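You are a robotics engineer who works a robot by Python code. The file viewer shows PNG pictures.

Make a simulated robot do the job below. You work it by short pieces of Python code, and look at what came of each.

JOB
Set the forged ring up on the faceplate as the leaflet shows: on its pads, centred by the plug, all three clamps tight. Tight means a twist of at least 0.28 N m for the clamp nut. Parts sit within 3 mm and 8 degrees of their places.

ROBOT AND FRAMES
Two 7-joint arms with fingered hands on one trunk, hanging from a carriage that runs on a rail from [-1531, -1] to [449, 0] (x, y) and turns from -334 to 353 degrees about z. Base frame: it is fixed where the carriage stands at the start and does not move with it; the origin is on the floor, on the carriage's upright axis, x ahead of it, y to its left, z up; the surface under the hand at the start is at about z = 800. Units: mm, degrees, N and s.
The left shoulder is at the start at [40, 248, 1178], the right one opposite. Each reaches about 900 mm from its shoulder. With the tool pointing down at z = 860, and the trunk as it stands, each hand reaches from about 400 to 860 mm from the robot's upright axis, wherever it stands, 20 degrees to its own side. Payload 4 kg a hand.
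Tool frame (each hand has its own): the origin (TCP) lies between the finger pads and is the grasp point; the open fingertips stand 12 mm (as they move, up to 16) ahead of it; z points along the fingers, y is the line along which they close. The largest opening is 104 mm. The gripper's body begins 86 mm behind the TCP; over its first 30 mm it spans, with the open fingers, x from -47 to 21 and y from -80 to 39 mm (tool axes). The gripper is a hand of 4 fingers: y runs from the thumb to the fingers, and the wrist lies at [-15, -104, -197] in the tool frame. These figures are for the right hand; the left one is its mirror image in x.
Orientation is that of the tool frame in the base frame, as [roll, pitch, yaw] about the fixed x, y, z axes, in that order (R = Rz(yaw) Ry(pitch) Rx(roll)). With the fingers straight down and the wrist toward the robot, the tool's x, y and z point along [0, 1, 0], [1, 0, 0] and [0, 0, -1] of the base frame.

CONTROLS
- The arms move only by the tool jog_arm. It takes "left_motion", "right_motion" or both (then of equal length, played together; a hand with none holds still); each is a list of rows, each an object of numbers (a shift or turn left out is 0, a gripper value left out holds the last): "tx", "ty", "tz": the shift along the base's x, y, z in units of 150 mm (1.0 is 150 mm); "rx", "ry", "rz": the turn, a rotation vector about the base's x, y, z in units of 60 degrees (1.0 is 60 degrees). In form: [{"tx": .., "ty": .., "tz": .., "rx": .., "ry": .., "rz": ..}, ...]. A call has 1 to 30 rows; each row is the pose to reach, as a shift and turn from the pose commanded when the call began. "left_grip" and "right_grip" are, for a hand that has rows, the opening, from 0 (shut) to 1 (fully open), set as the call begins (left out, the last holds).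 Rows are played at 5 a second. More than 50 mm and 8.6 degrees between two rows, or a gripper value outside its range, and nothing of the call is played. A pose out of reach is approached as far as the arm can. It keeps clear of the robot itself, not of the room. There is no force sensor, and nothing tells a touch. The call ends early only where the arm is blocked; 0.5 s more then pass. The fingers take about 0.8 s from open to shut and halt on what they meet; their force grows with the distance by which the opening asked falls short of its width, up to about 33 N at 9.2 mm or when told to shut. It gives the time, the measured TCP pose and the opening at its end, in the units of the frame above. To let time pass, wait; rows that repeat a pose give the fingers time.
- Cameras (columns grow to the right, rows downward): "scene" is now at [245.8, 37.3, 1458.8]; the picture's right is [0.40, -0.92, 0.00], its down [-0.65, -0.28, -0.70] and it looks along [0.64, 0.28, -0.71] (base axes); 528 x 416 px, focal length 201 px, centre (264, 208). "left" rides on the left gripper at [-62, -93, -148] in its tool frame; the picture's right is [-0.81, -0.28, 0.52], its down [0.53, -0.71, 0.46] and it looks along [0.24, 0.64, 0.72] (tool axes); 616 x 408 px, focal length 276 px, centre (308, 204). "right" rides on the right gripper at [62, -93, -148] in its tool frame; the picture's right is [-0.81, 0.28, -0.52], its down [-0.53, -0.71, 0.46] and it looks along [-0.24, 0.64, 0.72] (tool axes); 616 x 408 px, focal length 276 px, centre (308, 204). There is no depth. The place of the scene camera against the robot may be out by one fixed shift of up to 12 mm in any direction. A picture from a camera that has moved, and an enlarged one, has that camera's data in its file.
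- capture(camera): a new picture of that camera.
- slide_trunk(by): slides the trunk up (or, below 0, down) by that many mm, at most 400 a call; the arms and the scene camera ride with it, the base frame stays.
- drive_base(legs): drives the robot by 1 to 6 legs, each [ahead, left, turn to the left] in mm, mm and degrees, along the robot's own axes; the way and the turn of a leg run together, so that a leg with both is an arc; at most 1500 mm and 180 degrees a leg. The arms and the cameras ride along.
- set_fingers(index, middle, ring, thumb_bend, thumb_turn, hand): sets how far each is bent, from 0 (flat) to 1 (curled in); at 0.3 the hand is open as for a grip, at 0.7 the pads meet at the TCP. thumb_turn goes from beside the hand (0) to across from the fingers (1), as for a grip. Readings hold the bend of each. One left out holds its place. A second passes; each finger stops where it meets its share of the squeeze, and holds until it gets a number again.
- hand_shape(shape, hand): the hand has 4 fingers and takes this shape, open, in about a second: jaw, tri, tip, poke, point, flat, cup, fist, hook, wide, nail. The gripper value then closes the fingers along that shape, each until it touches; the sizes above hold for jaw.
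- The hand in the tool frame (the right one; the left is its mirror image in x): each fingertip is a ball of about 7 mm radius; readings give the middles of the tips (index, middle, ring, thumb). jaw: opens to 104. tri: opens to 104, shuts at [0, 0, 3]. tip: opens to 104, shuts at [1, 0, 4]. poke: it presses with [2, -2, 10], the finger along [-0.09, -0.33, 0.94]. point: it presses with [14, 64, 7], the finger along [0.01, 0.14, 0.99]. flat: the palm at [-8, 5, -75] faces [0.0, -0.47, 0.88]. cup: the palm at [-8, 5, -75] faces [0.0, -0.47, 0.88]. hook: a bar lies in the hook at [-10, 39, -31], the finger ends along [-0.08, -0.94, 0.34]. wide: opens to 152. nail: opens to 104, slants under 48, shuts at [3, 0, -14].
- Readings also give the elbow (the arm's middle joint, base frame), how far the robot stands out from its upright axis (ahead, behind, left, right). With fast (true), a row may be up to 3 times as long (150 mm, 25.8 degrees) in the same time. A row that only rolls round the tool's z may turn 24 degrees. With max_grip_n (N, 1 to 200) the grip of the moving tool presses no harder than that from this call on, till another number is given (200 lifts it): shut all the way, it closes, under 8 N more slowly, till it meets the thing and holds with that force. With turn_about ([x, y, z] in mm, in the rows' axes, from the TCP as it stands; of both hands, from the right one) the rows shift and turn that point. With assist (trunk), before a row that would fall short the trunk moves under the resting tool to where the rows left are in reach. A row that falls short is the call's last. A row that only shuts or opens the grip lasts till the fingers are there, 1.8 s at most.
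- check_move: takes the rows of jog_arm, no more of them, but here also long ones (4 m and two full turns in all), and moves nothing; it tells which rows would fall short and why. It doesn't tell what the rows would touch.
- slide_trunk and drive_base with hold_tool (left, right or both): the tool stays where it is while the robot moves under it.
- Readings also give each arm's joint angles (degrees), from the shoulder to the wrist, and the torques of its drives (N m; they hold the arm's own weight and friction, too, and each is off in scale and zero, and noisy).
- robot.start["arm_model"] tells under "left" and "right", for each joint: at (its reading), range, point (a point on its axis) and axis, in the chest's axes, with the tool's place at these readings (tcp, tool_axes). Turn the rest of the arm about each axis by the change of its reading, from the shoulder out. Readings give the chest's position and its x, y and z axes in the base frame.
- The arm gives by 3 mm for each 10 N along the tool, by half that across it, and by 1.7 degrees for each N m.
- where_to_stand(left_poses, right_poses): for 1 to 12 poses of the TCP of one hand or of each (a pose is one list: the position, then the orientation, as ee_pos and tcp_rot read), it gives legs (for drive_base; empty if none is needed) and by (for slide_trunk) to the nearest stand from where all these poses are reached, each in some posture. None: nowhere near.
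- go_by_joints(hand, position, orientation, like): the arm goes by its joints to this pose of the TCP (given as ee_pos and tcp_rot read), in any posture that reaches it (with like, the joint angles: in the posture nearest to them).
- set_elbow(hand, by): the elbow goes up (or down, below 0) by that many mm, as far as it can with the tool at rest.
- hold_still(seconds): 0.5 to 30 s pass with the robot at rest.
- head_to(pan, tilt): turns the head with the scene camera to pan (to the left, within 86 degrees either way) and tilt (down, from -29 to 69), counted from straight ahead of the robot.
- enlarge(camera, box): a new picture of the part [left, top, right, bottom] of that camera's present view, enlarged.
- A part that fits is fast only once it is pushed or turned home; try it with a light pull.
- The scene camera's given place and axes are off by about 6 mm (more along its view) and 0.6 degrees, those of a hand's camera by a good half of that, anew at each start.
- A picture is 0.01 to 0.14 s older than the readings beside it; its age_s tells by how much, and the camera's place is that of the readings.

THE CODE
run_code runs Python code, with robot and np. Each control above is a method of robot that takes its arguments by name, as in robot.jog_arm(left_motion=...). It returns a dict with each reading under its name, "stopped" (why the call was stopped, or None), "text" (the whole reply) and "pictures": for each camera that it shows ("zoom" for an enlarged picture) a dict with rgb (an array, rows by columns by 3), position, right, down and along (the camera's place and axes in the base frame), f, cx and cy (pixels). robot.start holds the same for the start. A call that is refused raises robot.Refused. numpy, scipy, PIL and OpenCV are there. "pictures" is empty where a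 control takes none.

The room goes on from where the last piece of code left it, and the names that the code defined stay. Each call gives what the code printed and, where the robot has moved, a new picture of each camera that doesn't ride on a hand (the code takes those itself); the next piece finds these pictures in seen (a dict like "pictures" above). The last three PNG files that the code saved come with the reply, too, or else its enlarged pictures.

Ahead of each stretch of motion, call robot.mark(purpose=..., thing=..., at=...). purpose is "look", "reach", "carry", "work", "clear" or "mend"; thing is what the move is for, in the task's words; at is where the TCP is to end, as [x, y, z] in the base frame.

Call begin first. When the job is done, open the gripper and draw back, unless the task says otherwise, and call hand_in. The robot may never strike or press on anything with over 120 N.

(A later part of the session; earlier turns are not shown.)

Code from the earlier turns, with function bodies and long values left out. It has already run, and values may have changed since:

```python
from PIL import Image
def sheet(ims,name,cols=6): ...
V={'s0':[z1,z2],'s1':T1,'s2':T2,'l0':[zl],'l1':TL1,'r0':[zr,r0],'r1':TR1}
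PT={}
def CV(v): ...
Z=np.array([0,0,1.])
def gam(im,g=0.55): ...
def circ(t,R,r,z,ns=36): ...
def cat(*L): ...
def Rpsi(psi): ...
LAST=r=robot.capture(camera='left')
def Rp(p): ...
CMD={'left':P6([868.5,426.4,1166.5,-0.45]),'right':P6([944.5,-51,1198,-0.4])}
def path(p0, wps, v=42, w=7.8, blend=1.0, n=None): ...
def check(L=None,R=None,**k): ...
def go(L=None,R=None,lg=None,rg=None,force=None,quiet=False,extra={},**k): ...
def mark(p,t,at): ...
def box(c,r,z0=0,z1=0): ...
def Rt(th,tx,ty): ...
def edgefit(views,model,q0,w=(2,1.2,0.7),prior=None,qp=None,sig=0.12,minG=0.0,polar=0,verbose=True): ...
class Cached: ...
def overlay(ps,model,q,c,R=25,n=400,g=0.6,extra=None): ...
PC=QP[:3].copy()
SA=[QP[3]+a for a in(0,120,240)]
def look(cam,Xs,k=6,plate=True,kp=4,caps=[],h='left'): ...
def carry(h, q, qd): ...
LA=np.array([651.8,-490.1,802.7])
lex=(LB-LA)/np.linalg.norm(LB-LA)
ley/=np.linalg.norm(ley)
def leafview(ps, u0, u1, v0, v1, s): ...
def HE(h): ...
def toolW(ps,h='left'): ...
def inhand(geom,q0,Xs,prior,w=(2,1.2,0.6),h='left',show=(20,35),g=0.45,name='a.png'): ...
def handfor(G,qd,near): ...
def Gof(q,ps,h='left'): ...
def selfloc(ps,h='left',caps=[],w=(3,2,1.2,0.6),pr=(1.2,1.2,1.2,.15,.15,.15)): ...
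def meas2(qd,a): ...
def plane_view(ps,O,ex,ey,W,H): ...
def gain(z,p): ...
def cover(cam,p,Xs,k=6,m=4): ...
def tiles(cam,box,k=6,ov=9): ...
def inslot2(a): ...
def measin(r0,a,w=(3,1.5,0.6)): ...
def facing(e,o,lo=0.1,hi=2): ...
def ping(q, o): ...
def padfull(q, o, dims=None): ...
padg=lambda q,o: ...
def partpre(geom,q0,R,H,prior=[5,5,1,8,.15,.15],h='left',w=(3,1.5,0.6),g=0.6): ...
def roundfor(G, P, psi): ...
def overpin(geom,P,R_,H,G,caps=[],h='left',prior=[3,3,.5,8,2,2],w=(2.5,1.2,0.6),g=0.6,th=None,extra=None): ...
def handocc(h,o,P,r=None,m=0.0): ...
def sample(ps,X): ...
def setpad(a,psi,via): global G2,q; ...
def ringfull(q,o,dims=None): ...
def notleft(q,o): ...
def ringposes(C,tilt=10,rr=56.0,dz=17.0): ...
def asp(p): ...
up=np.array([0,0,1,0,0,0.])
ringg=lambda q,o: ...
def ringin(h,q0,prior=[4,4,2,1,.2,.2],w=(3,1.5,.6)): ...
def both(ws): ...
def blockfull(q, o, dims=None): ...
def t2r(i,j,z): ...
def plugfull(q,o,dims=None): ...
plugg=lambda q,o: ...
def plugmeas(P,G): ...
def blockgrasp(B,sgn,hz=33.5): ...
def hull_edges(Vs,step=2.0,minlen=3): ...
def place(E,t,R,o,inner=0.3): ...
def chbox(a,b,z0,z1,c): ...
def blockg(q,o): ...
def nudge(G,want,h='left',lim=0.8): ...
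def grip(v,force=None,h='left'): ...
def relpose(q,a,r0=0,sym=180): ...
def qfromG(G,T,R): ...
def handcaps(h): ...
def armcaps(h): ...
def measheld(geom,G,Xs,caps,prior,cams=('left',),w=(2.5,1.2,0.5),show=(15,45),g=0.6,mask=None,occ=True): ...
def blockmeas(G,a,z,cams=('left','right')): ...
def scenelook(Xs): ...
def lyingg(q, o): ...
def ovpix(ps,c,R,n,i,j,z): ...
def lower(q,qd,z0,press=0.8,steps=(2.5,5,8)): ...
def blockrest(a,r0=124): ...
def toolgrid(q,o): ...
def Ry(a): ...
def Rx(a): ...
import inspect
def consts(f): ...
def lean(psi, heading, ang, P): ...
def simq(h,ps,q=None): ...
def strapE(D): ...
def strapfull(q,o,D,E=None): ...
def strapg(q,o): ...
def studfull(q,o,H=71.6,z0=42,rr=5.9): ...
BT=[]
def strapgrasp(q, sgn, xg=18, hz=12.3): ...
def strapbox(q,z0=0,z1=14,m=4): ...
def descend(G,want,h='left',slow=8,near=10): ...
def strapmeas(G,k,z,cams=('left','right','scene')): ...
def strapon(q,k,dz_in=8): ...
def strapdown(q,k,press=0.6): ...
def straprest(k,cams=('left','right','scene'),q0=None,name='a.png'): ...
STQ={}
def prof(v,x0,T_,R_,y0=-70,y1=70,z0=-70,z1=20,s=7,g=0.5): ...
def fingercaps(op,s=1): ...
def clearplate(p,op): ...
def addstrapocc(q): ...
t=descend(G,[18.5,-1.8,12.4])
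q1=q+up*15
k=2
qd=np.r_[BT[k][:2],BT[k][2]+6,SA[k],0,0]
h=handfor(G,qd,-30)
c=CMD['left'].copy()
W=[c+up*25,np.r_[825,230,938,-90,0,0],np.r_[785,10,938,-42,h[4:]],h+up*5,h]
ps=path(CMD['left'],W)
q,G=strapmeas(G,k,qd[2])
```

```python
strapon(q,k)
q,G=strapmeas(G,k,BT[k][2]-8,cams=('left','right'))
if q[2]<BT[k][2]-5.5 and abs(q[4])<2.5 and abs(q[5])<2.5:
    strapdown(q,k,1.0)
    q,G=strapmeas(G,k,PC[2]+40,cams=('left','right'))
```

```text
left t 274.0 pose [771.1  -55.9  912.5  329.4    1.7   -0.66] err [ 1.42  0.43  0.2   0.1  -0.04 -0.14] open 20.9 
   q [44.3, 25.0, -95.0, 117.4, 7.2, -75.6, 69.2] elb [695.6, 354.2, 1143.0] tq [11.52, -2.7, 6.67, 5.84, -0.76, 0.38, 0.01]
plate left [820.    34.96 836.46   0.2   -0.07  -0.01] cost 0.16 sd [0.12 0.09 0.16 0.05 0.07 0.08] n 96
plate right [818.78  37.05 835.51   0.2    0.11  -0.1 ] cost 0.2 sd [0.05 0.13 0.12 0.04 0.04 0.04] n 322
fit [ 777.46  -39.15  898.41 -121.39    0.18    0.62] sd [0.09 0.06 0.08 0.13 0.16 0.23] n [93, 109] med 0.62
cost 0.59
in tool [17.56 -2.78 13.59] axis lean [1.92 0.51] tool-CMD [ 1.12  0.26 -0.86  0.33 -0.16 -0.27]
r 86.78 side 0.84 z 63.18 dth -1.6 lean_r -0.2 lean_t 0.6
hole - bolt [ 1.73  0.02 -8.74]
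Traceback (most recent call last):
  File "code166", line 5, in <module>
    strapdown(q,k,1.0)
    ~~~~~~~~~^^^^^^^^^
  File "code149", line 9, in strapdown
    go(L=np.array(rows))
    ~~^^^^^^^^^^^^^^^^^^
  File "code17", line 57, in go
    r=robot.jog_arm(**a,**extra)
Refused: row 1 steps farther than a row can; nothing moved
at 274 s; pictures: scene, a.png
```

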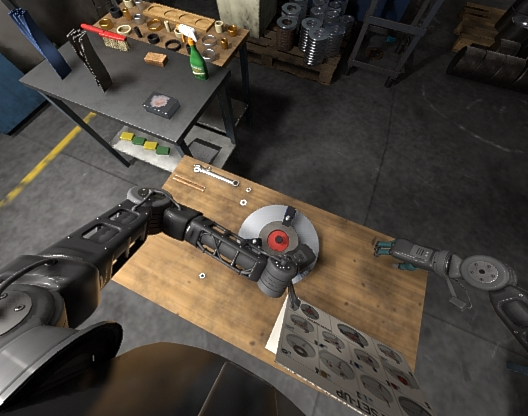

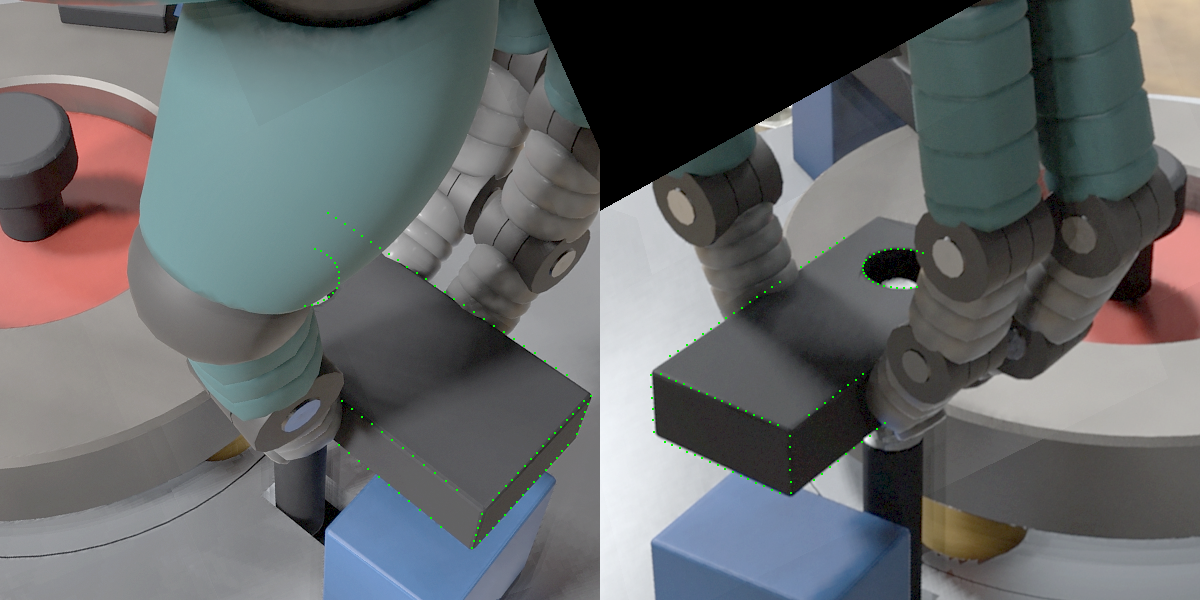

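```python
CMD['left'][3]-=360
_carry0=carry
def carry(h,q,qd):
    t=_carry0(h,q,qd); t[3]=CMD[h][3]+(t[3]-CMD[h][3]+180)%360-180
    return t
print(CMD['left'],carry('left',q,np.r_[BT[k][:2],q[2],SA[k],0,0]))
strapdown(q,k,0.6)
q,G=strapmeas(G,k,PC[2]+40,cams=('left','right'))
```

```text
[769.68 -56.33 912.3  -30.7    1.74  -0.52] [768.28 -56.52 912.27 -29.1    1.59  -1.1 ]
left t 275.6 pose [769.4  -57.3  889.4  -29.7    1.58  -0.67] err [ 0.69 -0.57  0.91 -0.12 -0.06  0.26] open 20.0 
   q [42.2, 24.4, -95.8, 114.3, 4.6, -73.5, 70.4] elb [690.7, 353.1, 1133.5] tq [10.51, -1.76, 5.6, 6.07, -0.64, 0.24, 0.06]
plate left [818.68  37.42 835.46   0.26   0.03  -0.1 ] cost 0.32 sd [0.15 0.1  0.29 0.05 0.1  0.11] n 79
plate right [818.58  37.14 835.47   0.2    0.11  -0.09] cost 0.2 sd [0.05 0.14 0.12 0.04 0.04 0.04] n 316
fit [ 776.02  -40.3   875.14 -120.94   -0.13    0.54] sd [0.09 0.07 0.11 0.14 0.19 0.24] n [89, 85] med 0.56
cost 0.6
in tool [17.36 -2.76 13.76] axis lean [2.04 0.42] tool-CMD [ 0.94 -0.37 -0.1  -0.01 -0.19  0.08]
r 88.49 side 0.17 z 39.91 dth -1.1 lean_r -0.4 lean_t 0.4
hole - bolt [  0.29  -1.14 -32.01]
at 276 s; pictures: scene, a.png
```

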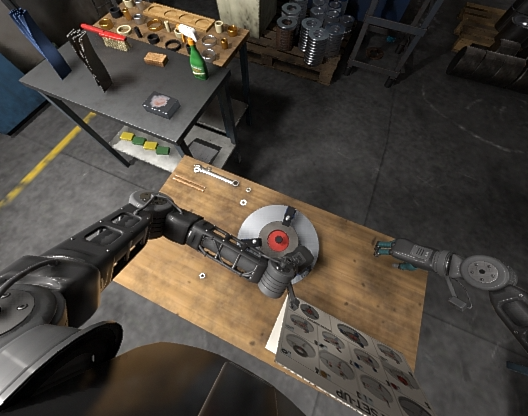

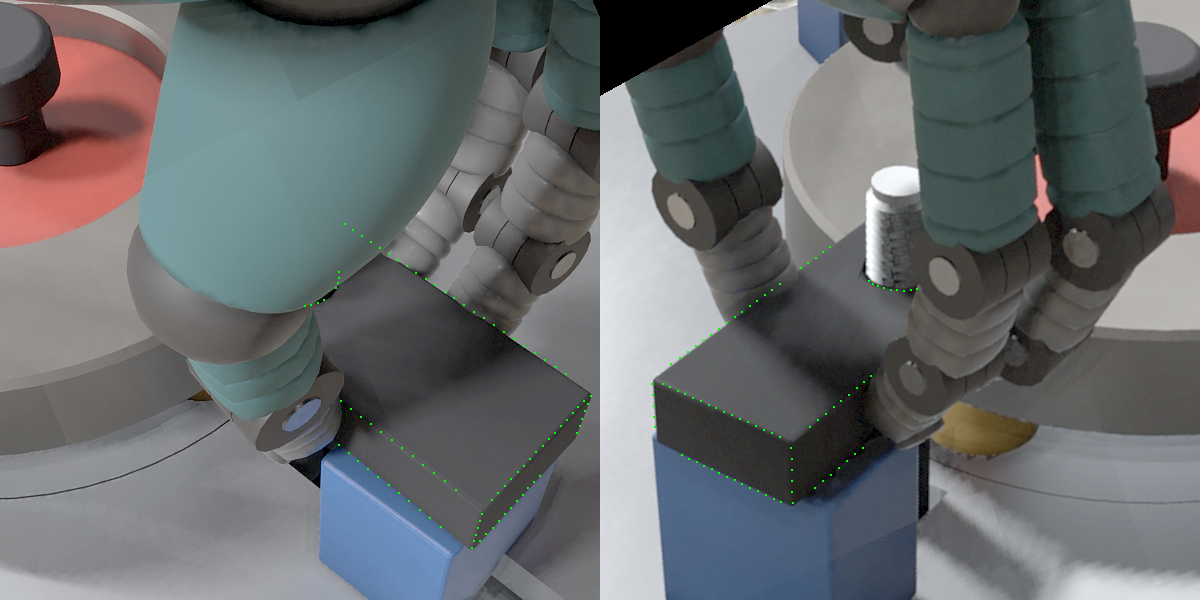

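```python
mark('clear','third strap',(CMD['left']+up*40)[:3])
grip(0.44,200)
STQ[2],vs=straprest(2,cams=('left','right'),name='c.png')
addstrapocc(STQ[2])
WP=[PT['wash'],PT['washB'],np.array([1015,465,806.])]
Xs=np.vstack([box(w,32,-6,8) for w in WP])
sv=scenelook(Xs)
vr=look('right',Xs,6,h='right',kp=4,caps=handcaps('left'))
ims=[]
for v in [sv,CV('l1'),CV('s2'),vr]:
    for w in WP:
        try: ims.append(overlay(v,lambda q,o:(np.zeros((0,3)),)*3+(np.zeros(0,bool),),np.zeros(6),w,32,400,0.8))
        except Exception as e: ims.append(np.zeros((400,400,3),np.uint8)); print(e)
sheet(ims,'a.png',3)
```

```text
left t 276.7 pose [769.4  -57.1  889.5  -29.7    1.7   -0.85] err [ 0.69 -0.37  1.01 -0.12  0.06  0.07] open 45.3 
   q [42.2, 24.4, -95.7, 114.3, 4.7, -73.6, 70.4] elb [690.7, 353.1, 1133.5] tq [10.75, -2.04, 5.28, 5.36, -0.55, 0.18, 0.03]
[[-8.7, 30.0, 3.9], [9.7, 30.1, 3.5], [24.1, -7.1, -57.0], [1.2, -31.2, 3.1]]
plate left [818.73  37.34 835.33   0.25   0.02  -0.08] cost 0.36 sd [0.21 0.15 0.4  0.06 0.11 0.12] n 73
plate right [818.61  36.95 835.58   0.21   0.11  -0.1 ] cost 0.26 sd [0.05 0.14 0.13 0.04 0.04 0.04] n 316
fit [775.64 -40.06 875.19 239.65  -0.37  -0.3 ] sd [0.07 0.06 0.08 0.11 0.16 0.19] n [104, 146] med 0.76
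r 88.47 side -0.29 z 39.96 dth -0.5 lean_r -0.2 lean_t -0.4
cost 0.7458040084862353
plate scene [819.33  36.15 834.21   0.2    0.02   0.01] cost 0.12 sd [0.42 0.18 0.73 0.15 0.15 0.15] n 90
plate right [818.61  36.97 835.55   0.21   0.1   -0.09] cost 0.26 sd [0.05 0.14 0.13 0.05 0.04 0.04] n 316
at 277 s; pictures: scene, c.png, a.png
```

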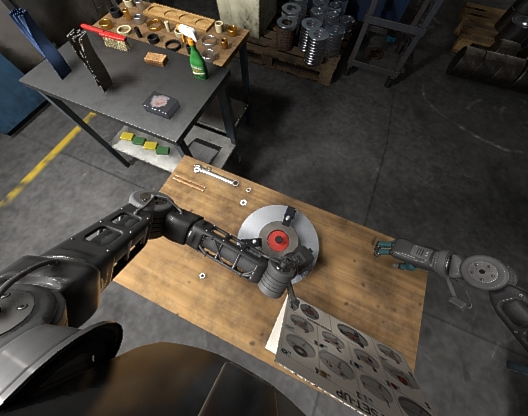

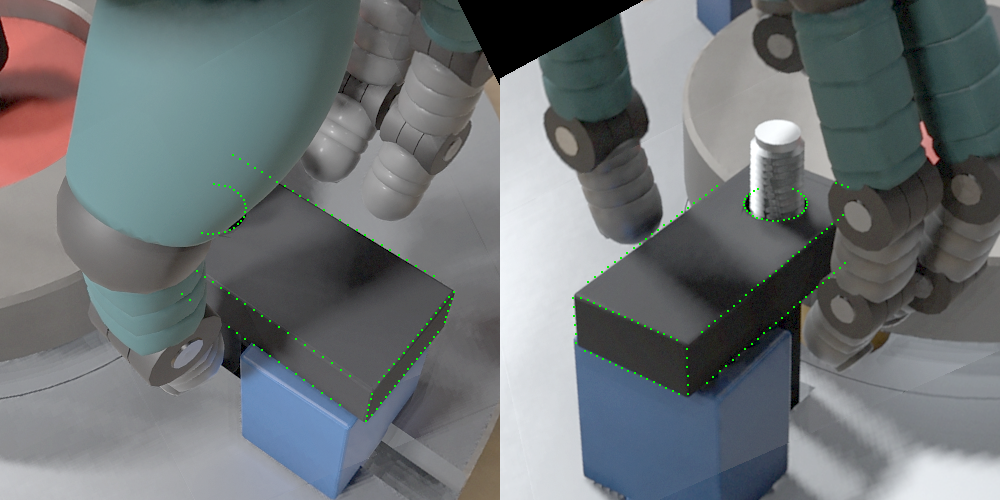

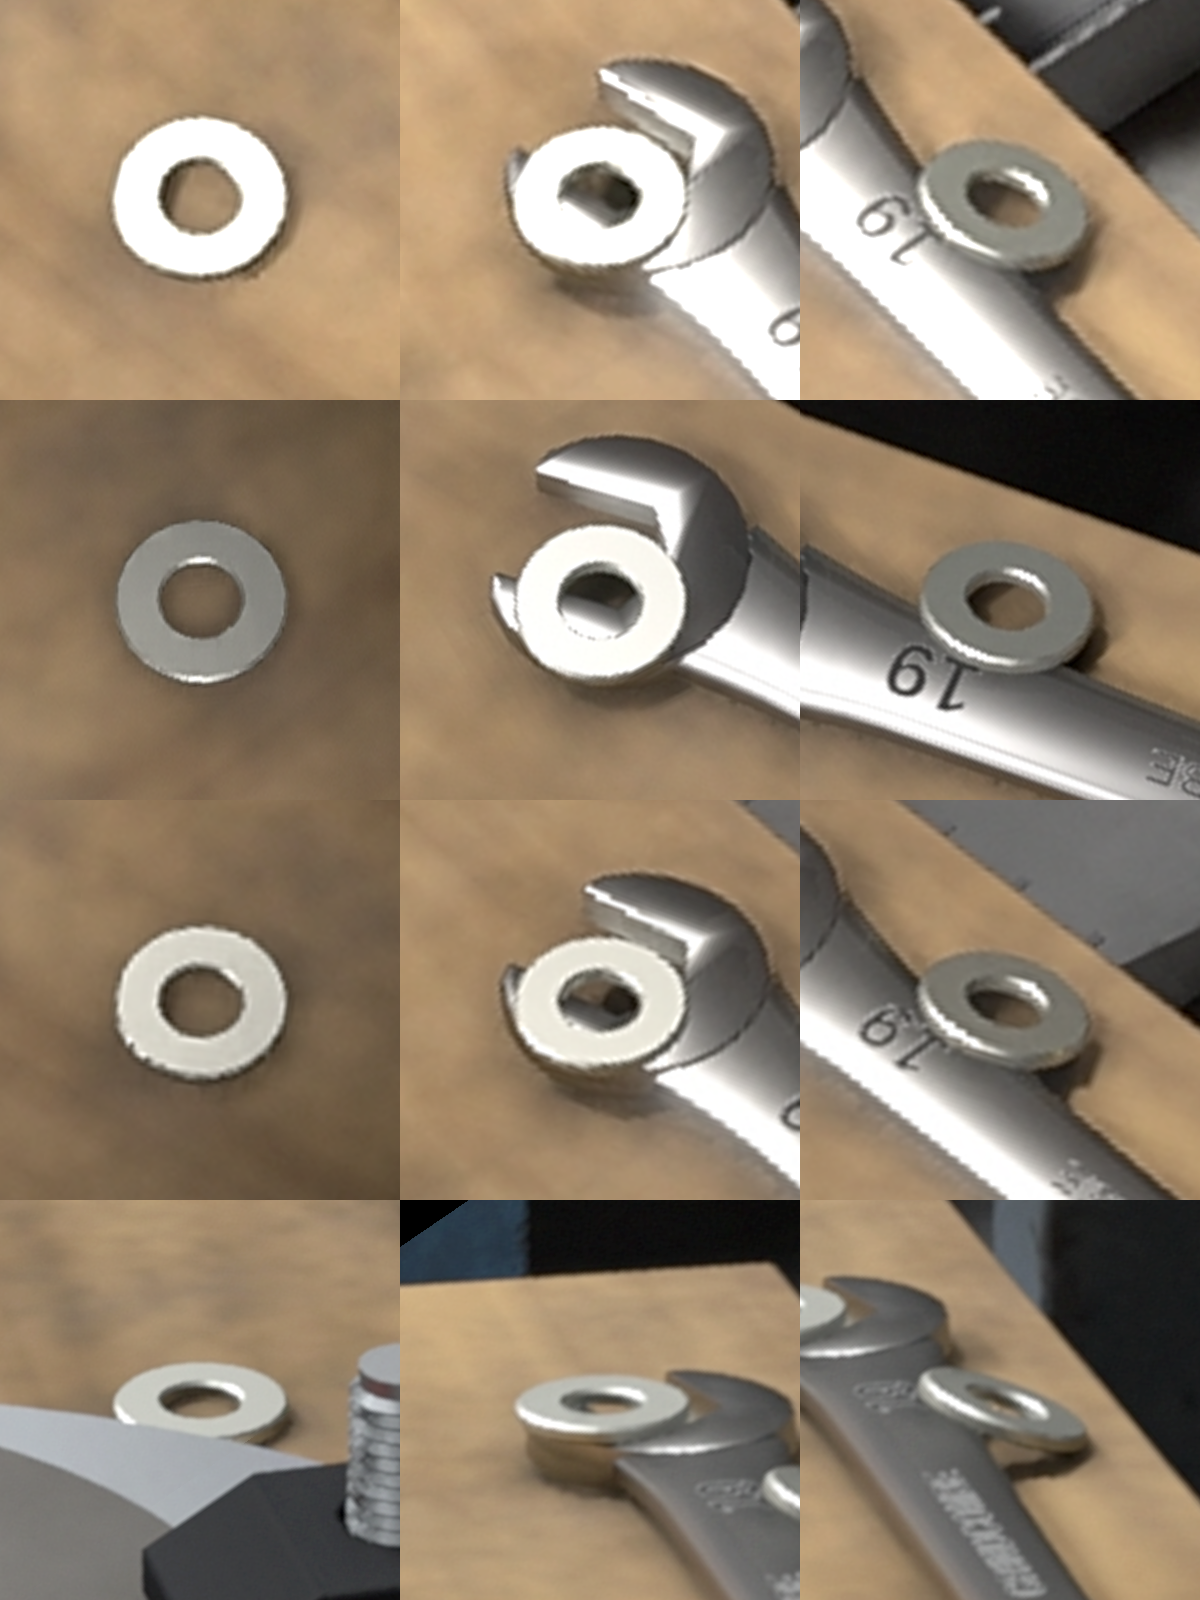

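```python
WD=np.array([13.5,6.5,2.6])
def washfull(q,o,D):
    # origin: centre of the TOP face
    R=Rt(0,q[4],q[5]); t=np.array(q[:3])
    a=circ(t,R,D[0],0,48); b=circ(t,R,D[1],0,28); c=circ(t,R,D[0],-D[2],48)
    fa=(((o-a[0])*a[2]).sum(1)/np.linalg.norm(o-a[0],axis=1)); fb=(((o-b[0])*b[2]).sum(1)/np.linalg.norm(o-b[0],axis=1))
    return cat((a[0],a[1],a[2],fa<0.05),(b[0],b[1],b[2],fb>-0.05),(c[0],c[1],c[2],fa>0.1))
def washg(q,o): return washfull(q,o,WD)
V4=[sv,CV('l1'),CV('s2'),vr]
WQ=[]
for w,t0 in zip(WP,[(0,0),(0,0),(0,18)]):
    vv=V4[:3] if w is WP[0] else V4
    x=edgefit(vv,lambda x,o:washfull(x,o,x[6:]),np.r_[w,0,t0,WD],w=(2.5,1.5,0.8,0.4),prior=[3,3,3,0.01,8,8,0.5,0.5,0.5])
    WQ.append(x[:6]); print(edgefit.cost)
sheet([overlay(v,washg,x,x[:3],24,300,0.8) for x in WQ for v in V4],'a.png',4)
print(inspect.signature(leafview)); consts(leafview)
```

```text
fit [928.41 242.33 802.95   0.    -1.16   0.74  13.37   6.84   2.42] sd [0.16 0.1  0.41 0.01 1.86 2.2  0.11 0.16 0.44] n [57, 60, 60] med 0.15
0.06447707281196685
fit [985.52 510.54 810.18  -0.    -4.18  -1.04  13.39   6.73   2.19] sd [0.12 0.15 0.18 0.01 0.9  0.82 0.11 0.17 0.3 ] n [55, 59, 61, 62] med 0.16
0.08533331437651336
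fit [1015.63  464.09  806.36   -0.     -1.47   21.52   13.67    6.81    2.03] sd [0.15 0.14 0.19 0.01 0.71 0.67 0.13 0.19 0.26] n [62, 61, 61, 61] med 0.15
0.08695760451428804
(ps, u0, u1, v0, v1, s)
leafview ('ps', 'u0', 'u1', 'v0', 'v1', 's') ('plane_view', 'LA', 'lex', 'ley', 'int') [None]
at 277 s; pictures: a.png
```

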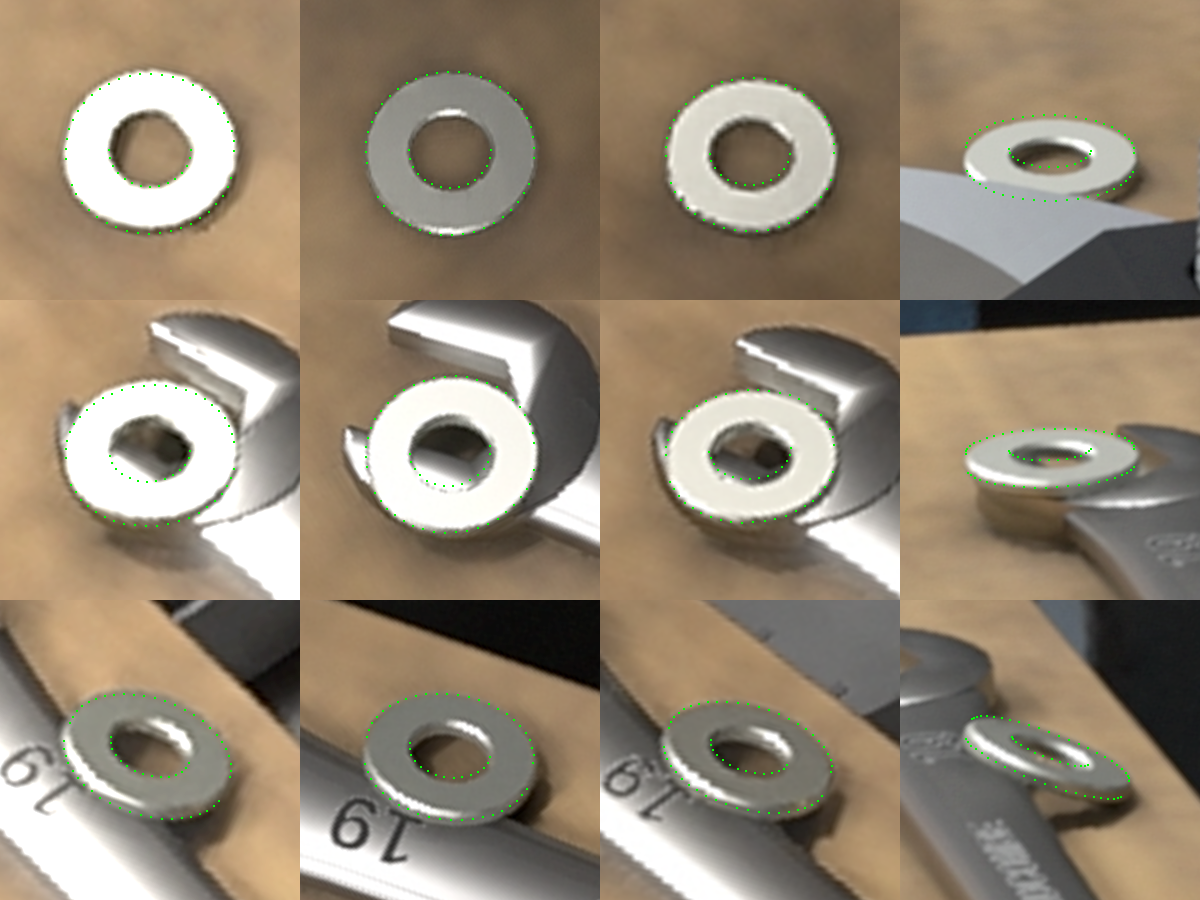

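```python
print(V.keys(),LA,lex,ley)
for v in V:
    try:
        im=leafview(CV(v),0,420,0,300,1); print(v,(im.sum(2)>0).mean())
    except Exception as e: print(v,e)
import os; print([f for f in os.listdir('.') if f.endswith('png')])
```

```text
dict_keys(['s0', 's1', 's2', 'l0', 'l1', 'r0', 'r1', 'l2', 'l3']) [ 651.8 -490.1  802.7] [ 0.04  1.   -0.  ] [ 0.5  -0.02 -0.87]
s0 0.5502698412698412
s1 0.5211428571428571
s2 0.9151507936507937
l0 0.0
l1 0.0
r0 0.7533888888888889
r1 0.0
l2 0.014841269841269841
l3 0.0
['r.png', 'leaf.png', 'a.png', 'top.png', 'c.png', 'z3.png', 'z1.png', 'l.png', 'z2.png', 'b.png']
at 277 s; pictures: none, as the robot has not moved
```

```python
Xs=np.array([LA+lex*u_+ley*v_ for u_ in(0,420) for v_ in(-300,0)])
lv=look('scene',Xs,6,plate=False)
sheet([gam(leafview(lv,0,425,-305,0,3.2),0.8)],'a.png',1)
Image.open('leaf.png').convert('RGB').save('b.png')
```

```text
at 277 s; pictures: a.png, b.png
```

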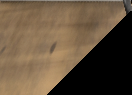

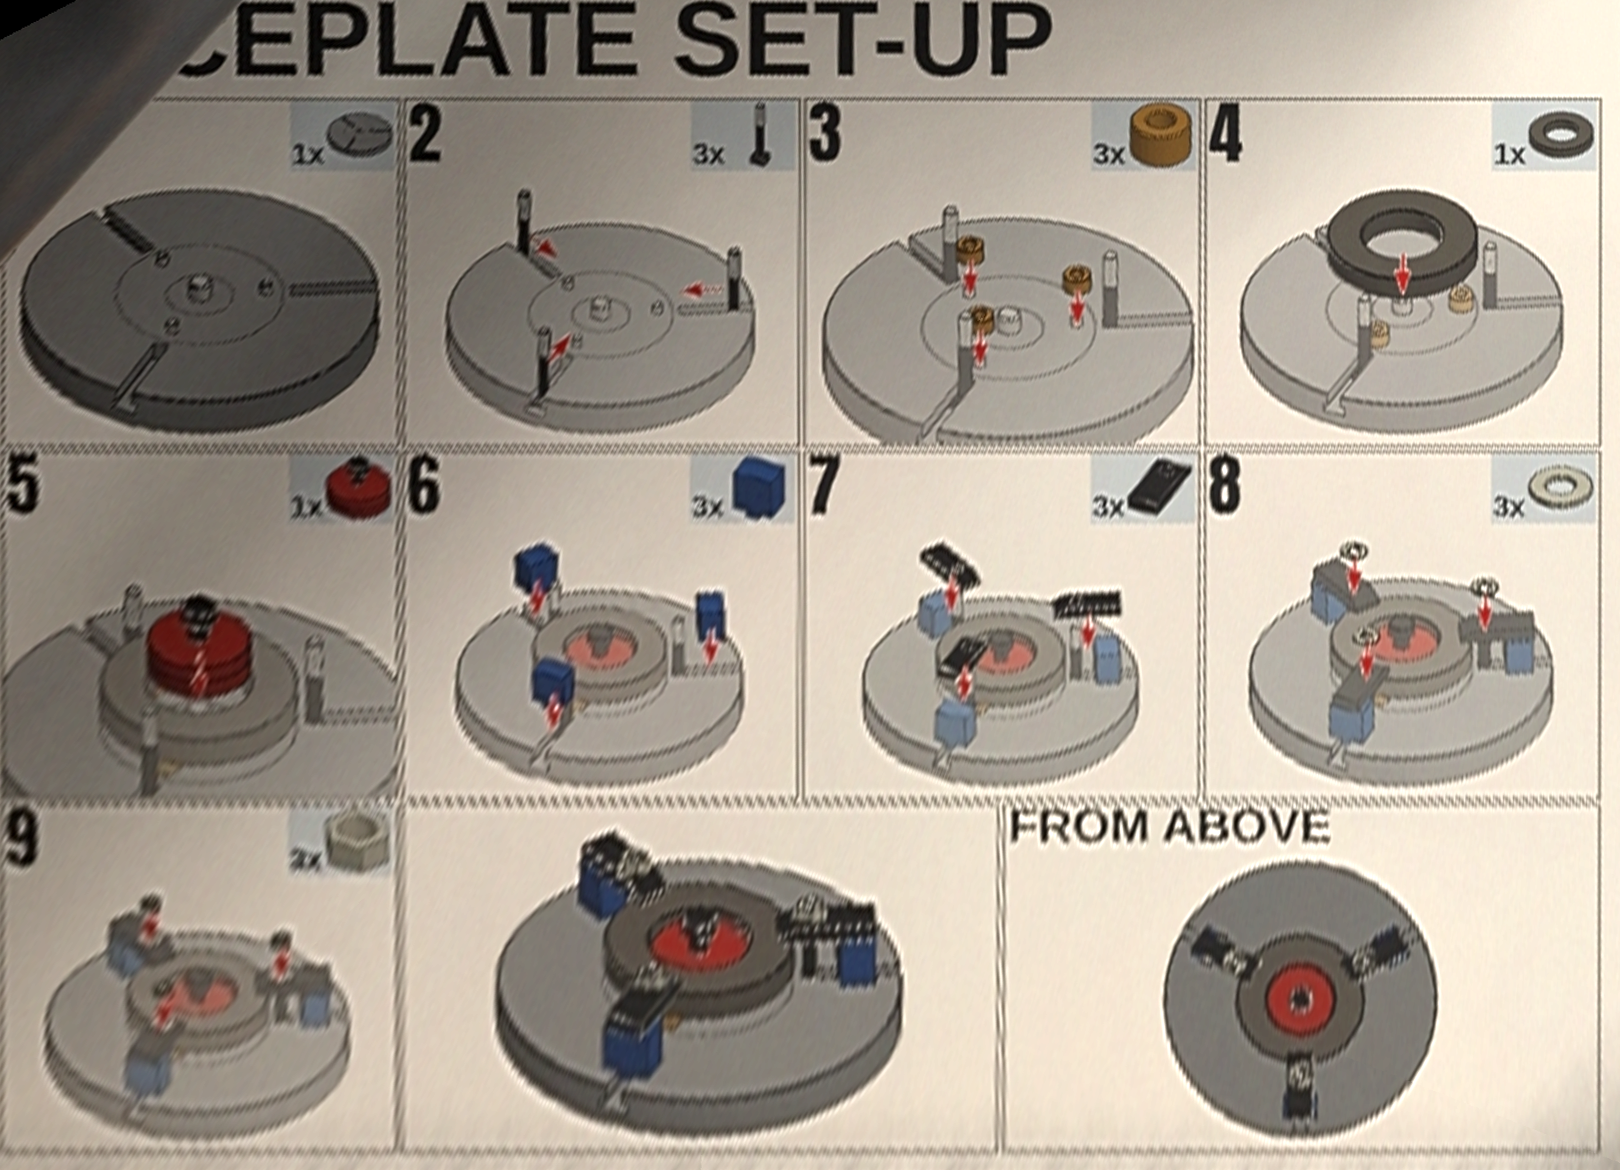

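```python
WD=np.array([13.45,6.7,2.5])
WQ[0]=np.array([928.4,242.3,801.9,0,0,0])
c=CMD['left'].copy()
a0=np.r_[WQ[0][:2],870,-45,0,0]
W=[c+up*46,np.r_[850,90,935,-38,0,0],np.r_[920,225,895,-45,0,0],a0]
check(L=W)
mark('reach','first washer',WQ[0][:3])
go(L=W)
r=robot.hand_shape(shape='nail',hand='left'); LAST=r; print(r['left_fingertips'],r['left_opening'])
go(L=[(a0-up*40,12)],lg=37/104)
print(LAST['left_fingertips'],LAST['left_bend'])
vl=look('left',box(WQ[0][:3],45,-3,40),4,plate=False)
T_,R_=toolW(vl)
sv=scenelook(box(WQ[0][:3],45,-3,40))
m=Cached(washg)
q=edgefit([vl],m,WQ[0],w=(3,1.5,0.6),prior=[3,3,0.5,0.01,0.2,0.2]); G=Gof(q,vl)
tw=np.array([T_+R_@np.array(t) for t in LAST['left_fingertips']])
sheet([overlay(v,m,q,q[:3]+Z*14,45,700,0.6,extra=tw) for v in (vl,sv)],'a.png')
```

```text
{'left': 12} every row is in reach
left fingertips at the last pose, as now bent (base frame): [[943.0, 215.0, 866.0], [956.0, 228.0, 866.0], [941.0, 265.0, 926.0], [907.0, 265.0, 867.0]]
left t 279.5 pose [928.8  243.4  869.5  -44.9   -0.14  -0.14] err [ 0.4   1.1  -0.5   0.1  -0.14 -0.14] open 45.5 
   q [66.2, 60.8, -107.6, 99.0, 64.8, -17.9, 6.0] elb [651.9, 515.6, 1276.1] tq [12.74, 3.36, 7.15, 1.89, -0.07, 0.65, 0.12]
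[[0.4, 58.3, 2.8], [9.9, -3.1, -44.6], [24.9, -7.4, -56.3], [0.0, -59.9, 1.6]] 98.2
left t 282.1 pose [928.7  243.4  828.5  -44.9   -0.07  -0.21] err [ 0.3   1.1  -1.5   0.1  -0.07 -0.21] open 36.3 
   q [61.9, 56.7, -107.5, 92.6, 63.3, -13.9, 6.2] elb [660.0, 500.2, 1257.5] tq [13.12, 4.31, 6.81, 1.8, -0.1, 0.7, 0.11]
[[-1.6, 25.0, -13.6], [8.7, -4.0, -47.5], [24.9, -7.4, -56.3], [-0.6, -25.8, -14.5]] [0.67, 0.93, 0.95, 0.45, 1.0]
plate scene [819.74  36.22 833.63   0.2   -0.01   0.08] cost 0.18 sd [0.19 0.14 0.46 0.1  0.14 0.13] n 143
fit [929.65 240.76 801.97   0.     0.     0.01] sd [0.27 0.1  0.42 0.01 0.2  0.19] n [54] med 0.84
in tool [-0.44  1.19 28.12] axis lean [0.06 0.33] tool-CMD [ 0.58 -0.3   0.09  0.26 -0.19 -0.27]
at 282 s; pictures: scene, a.png
```

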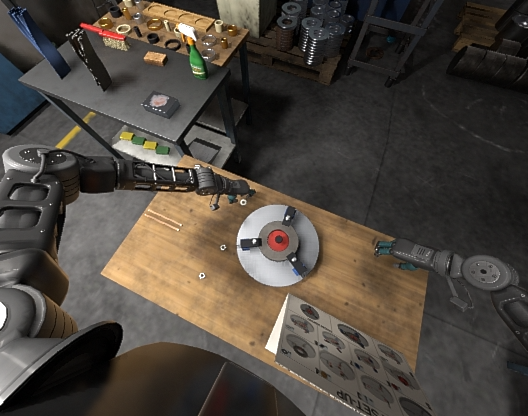

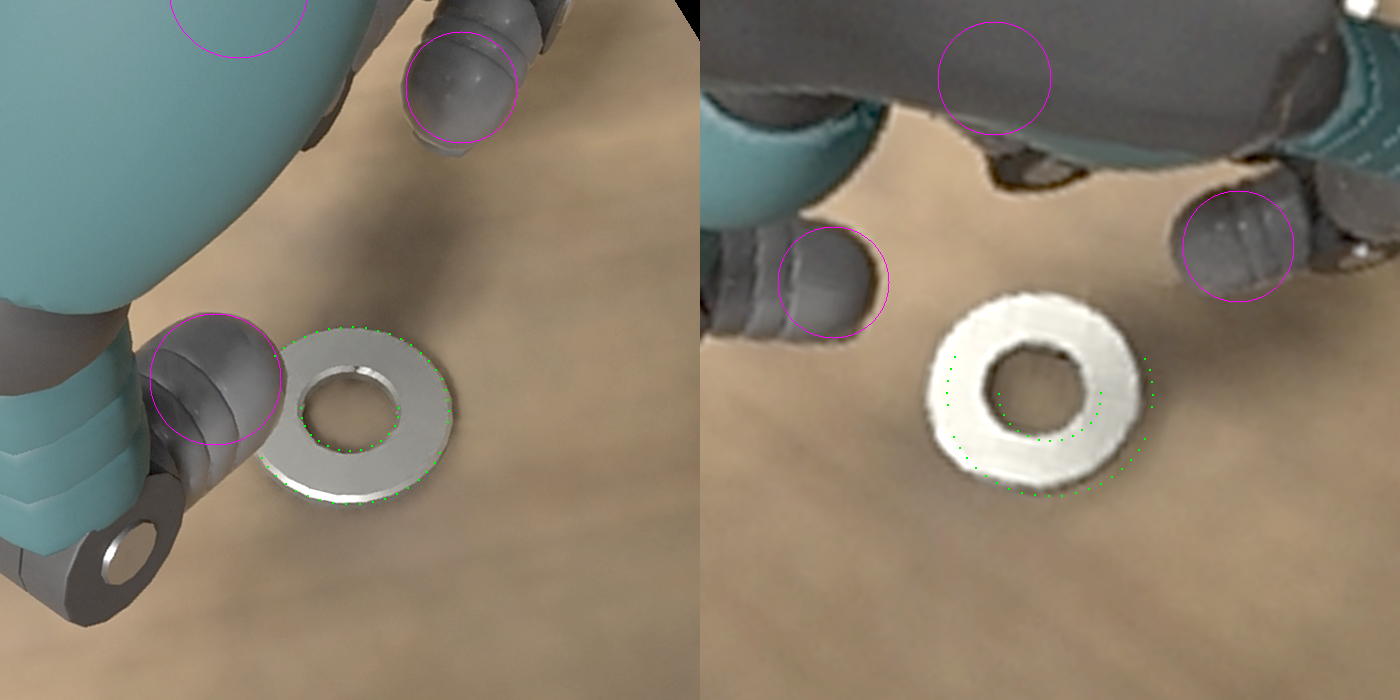

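```python
Xs=np.array([T_+R_@np.array([0,y,z]) for y in(-60,65) for z in (-70,15)])
vr2=look('right',Xs,6,h='right',kp=4,caps=handcaps('left'))
sheet([prof(vr2,-1,T_,R_,z0=-60,z1=10,s=9),prof(vl,-1,T_,R_,z0=-60,z1=10,s=9)],'a.png',1)
print(T_,CMD['left'])
```

```text
plate right [818.59  37.03 835.6    0.21   0.12  -0.1 ] cost 0.29 sd [0.05 0.14 0.12 0.04 0.04 0.04] n 327
[928.98 242.   830.09] [928.4 242.3 830.  -45.    0.    0. ]
at 282 s; pictures: a.png
```

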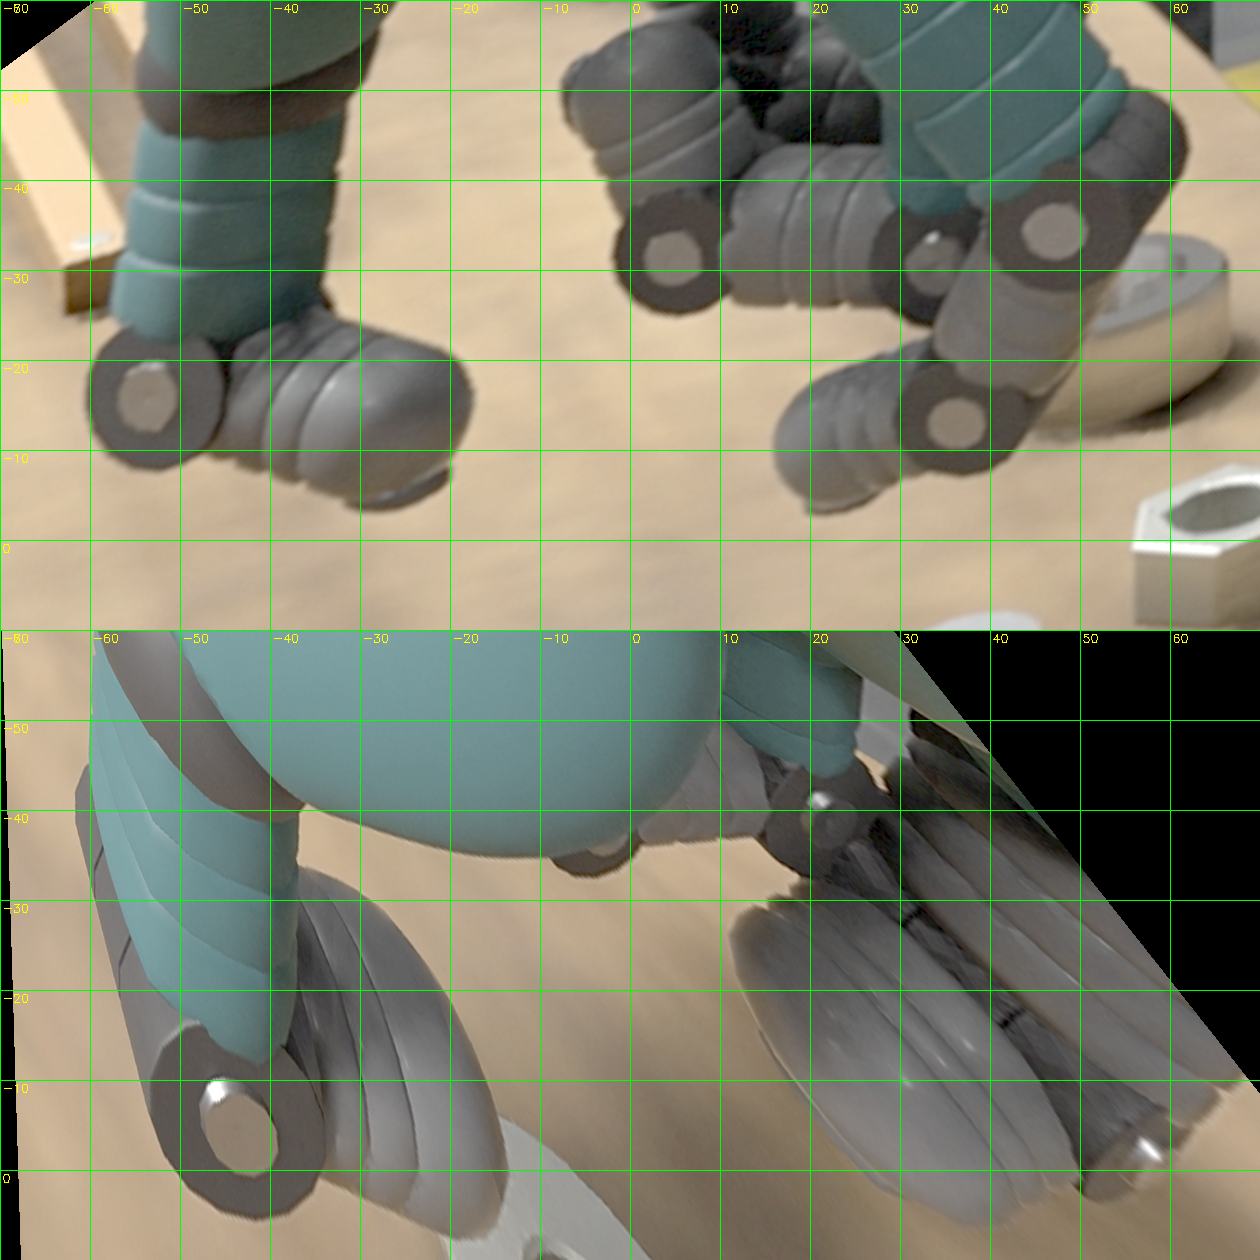

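```python
c=CMD['left'].copy()
t=c.copy(); d=Rp(c)@np.array([G[0][0]+1.4,G[0][1]+0.3,0]); t[:2]+=0.8*d[:2]; t[2]=799.15-5.6
go(L=np.array([t+up*26,t+up*15,t+up*7,t+up*3,t+up*1,t]))
print(LAST['left_fingertips'])
def washlook(q0,prior=[3,3,0.5,0.01,0.2,0.2],R=40,w=(3,1.5,0.6)):
    vl=look('left',box(q0[:3],40,-10,30),5,plate=False)
    T_,R_=toolW(vl)
    m=Cached(washg)
    q=edgefit([vl],m,q0,w=w,prior=prior); G=Gof(q,vl)
    tw=np.array([T_+R_@np.array(t) for t in LAST['left_fingertips']])
    sheet([overlay(vl,m,q,q[:3]+Z*4,R,800,0.7,extra=tw)],'a.png')
    return q,G,vl
q,G,vl=washlook(q)
```

```text
left t 284.1 pose [929.9  241.1  792.9  -44.9   -0.07  -0.21] err [ 0.11 -0.9  -0.65  0.1  -0.07 -0.21] open 36.6 
   q [59.1, 52.4, -108.7, 86.0, 64.9, -9.9, 4.5] elb [671.7, 486.0, 1235.7] tq [13.14, 4.43, 5.71, 1.13, -0.05, 0.44, 0.05]
[[-1.6, 25.0, -13.6], [8.7, -4.0, -47.5], [24.9, -7.4, -56.3], [-1.5, -27.4, -14.6]]
fit [927.49 241.12 802.16   0.    -0.04   0.03] sd [0.32 0.1  0.4  0.01 0.2  0.19] n [62] med 1.2
in tool [-1.23 -2.11 -9.6 ] axis lean [0.12 0.29] tool-CMD [ 0.11 -1.52 -0.98  0.32 -0.16 -0.26]
at 284 s; pictures: scene, a.png
```

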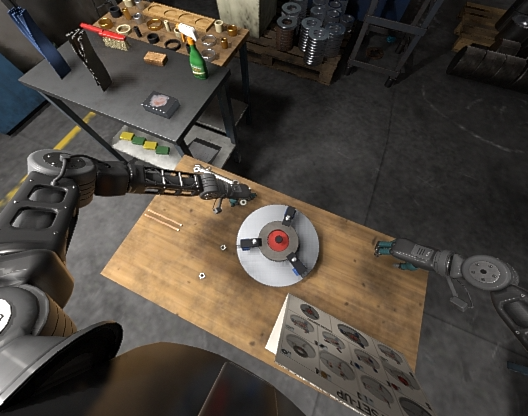

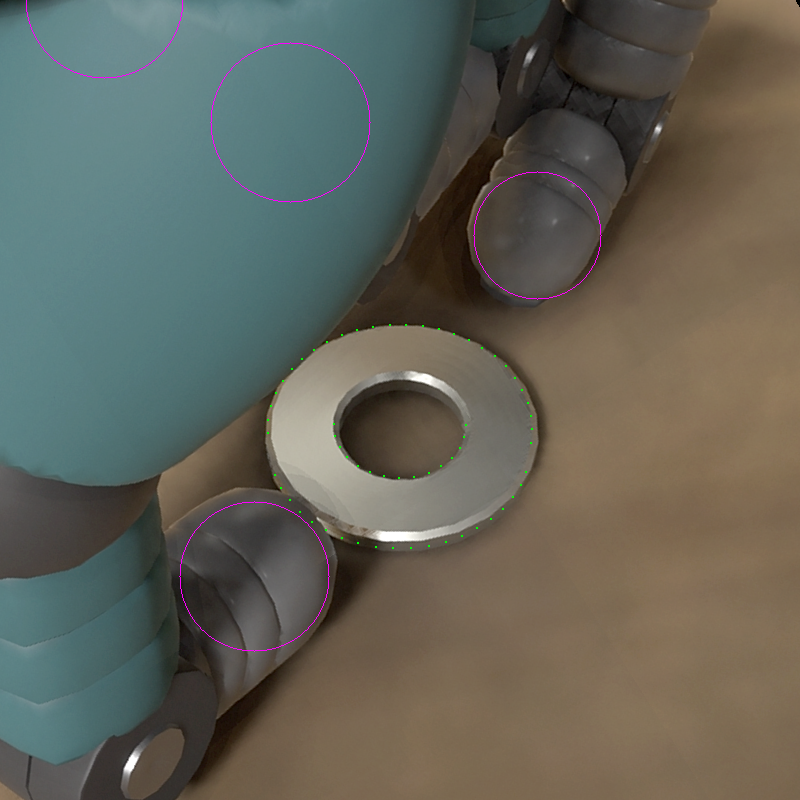

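```python
grip(0,5)
go(L=np.array([t+up*8,t+up*16]))
print(LAST['left_fingertips'])
q,G,vl=washlook(q+up*15,[3,3,4,0.01,10,10],w=(4,2.5,1.5,0.6))
print(edgefit.cost)
```

```text
left t 285.2 pose [930.8  242.4  793.2  -44.9    0.    -0.14] err [ 1.01  0.4  -0.35  0.1   0.   -0.14] open 23.4 
   q [59.2, 52.3, -108.9, 85.9, 65.1, -9.9, 4.3] elb [672.5, 484.8, 1240.5] tq [13.72, 3.95, 5.83, 1.01, 0.01, 0.46, -0.03]
[[-2.4, 17.1, -14.2], [8.8, -4.1, -47.8], [24.9, -7.4, -56.3], [-1.9, -21.2, -15.1]]
left t 286.1 pose [930.2  241.4  808.1  -44.9    0.    -0.14] err [ 0.41 -0.6  -1.45  0.1   0.   -0.14] open 21.2 
   q [60.0, 54.2, -107.8, 88.7, 64.2, -11.9, 5.0] elb [667.0, 491.2, 1241.8] tq [14.39, 3.89, 6.35, 1.58, 0.08, 0.73, 0.0]
[[-2.1, 18.4, -12.8], [9.4, -4.4, -55.7], [24.8, -5.5, -62.6], [-2.4, -20.7, -14.0]]
fit [927.88 240.53 817.72  -0.     0.87   0.5 ] sd [0.73 0.19 0.96 0.01 1.08 0.88] n [49] med 1.04
in tool [-2.   -2.06 -9.59] axis lean [-0.17  1.35] tool-CMD [ 1.02 -1.53 -1.41  0.31 -0.2  -0.34]
1.602467271168227
at 286 s; pictures: scene, a.png
```

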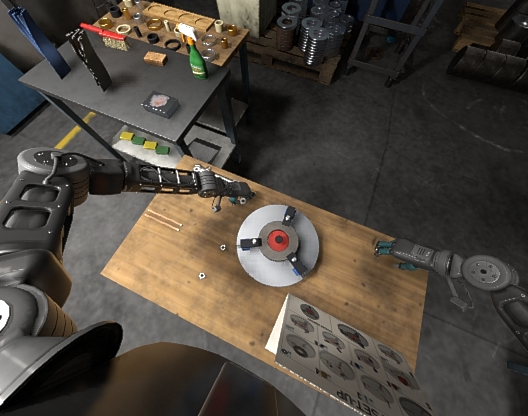

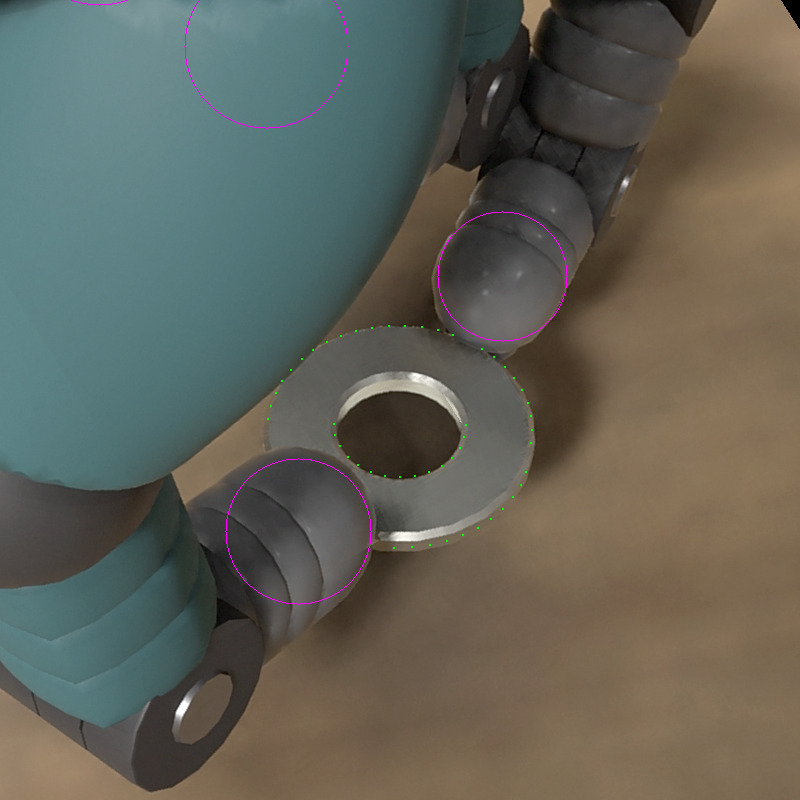

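```python
WD=np.array([13.45,6.6,2.7])
def washmeas(G,k,z,cams=('left','right','scene'),prior=(3,3,2,0.01,3,3)):
    P=np.r_[BT[k][:2],z]
    q,G2=measheld(washg,G,box(P,22,-20,10),[(P,P+Z,16)],prior,cams=cams,w=(2.5,1.2,0.5,0.35),show=(-3,30),g=0.7)
    print('washer top - bolt tip',(q[:3]-BT[k]).round(2),'tilt',q[4:6].round(1))
    return q,G2
def overbolt(G,k,psi,dz):
    # hand pose with heading psi that has the part's axis upright over bolt k
    R=Rpsi(psi); ax=R@G[1][:,2]
    rv=np.cross(ax,Z); s=np.linalg.norm(rv); rv=rv/max(s,1e-9)*np.arcsin(s)
    p=np.r_[0,0,0,psi,np.degrees(rv[:2])]
    p[:3]=BT[k]+Z*dz-Rp(p)@G[0]
    return p
k=0
h=overbolt(G,k,-45,8)
c=CMD['left'].copy()
W=[c+up*35,np.r_[918,140,915,h[3:]],h+up*6,h]
check(L=W)
mark('carry','first washer',(h-up*22)[:3])
go(L=W,v=34)
q,G=washmeas(G,k,BT[k][2]+8)
```

```text
{'left': 9} every row is in reach
left fingertips at the last pose, as now bent (base frame): [[922.0, 22.0, 919.0], [914.0, 47.0, 962.0], [924.0, 60.0, 968.0], [895.0, 50.0, 919.0]]
left t 288.6 pose [911.2   35.5  904.6  -44.8   -1.13  -0.71] err [ 0.26 -0.96 -1.22  0.2  -0.06  0.12] open 21.2 
   q [56.0, 40.0, -92.5, 104.4, 34.0, -40.8, 39.0] elb [708.8, 432.1, 1213.6] tq [14.22, 1.77, 7.75, 3.93, -0.29, 0.68, 0.01]
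plate left [819.59  35.06 836.18   0.2   -0.01  -0.01] cost 0.09 sd [0.79 0.72 0.97 0.15 0.15 0.15] n 10
plate right [818.53  37.16 835.4    0.2    0.12  -0.08] cost 0.21 sd [0.05 0.14 0.12 0.04 0.04 0.04] n 321
plate scene [819.68  36.43 834.37   0.18  -0.01   0.09] cost 0.18 sd [0.2  0.15 0.51 0.09 0.15 0.14] n 103
fit [907.19  38.5  915.7   -0.     1.66  -0.42] sd [0.08 0.1  0.1  0.01 0.49 0.47] n [35, 51, 5] med 0.54
cost 0.62
in tool [ -2.74  -3.25 -11.14] axis lean [-1.81  2.56] tool-CMD [ 0.67  1.42 -1.17  0.31 -0.36 -0.14]
washer top - bolt tip [-0.75  1.82  8.33] tilt [ 1.7 -0.4]
at 289 s; pictures: scene, a.png
```

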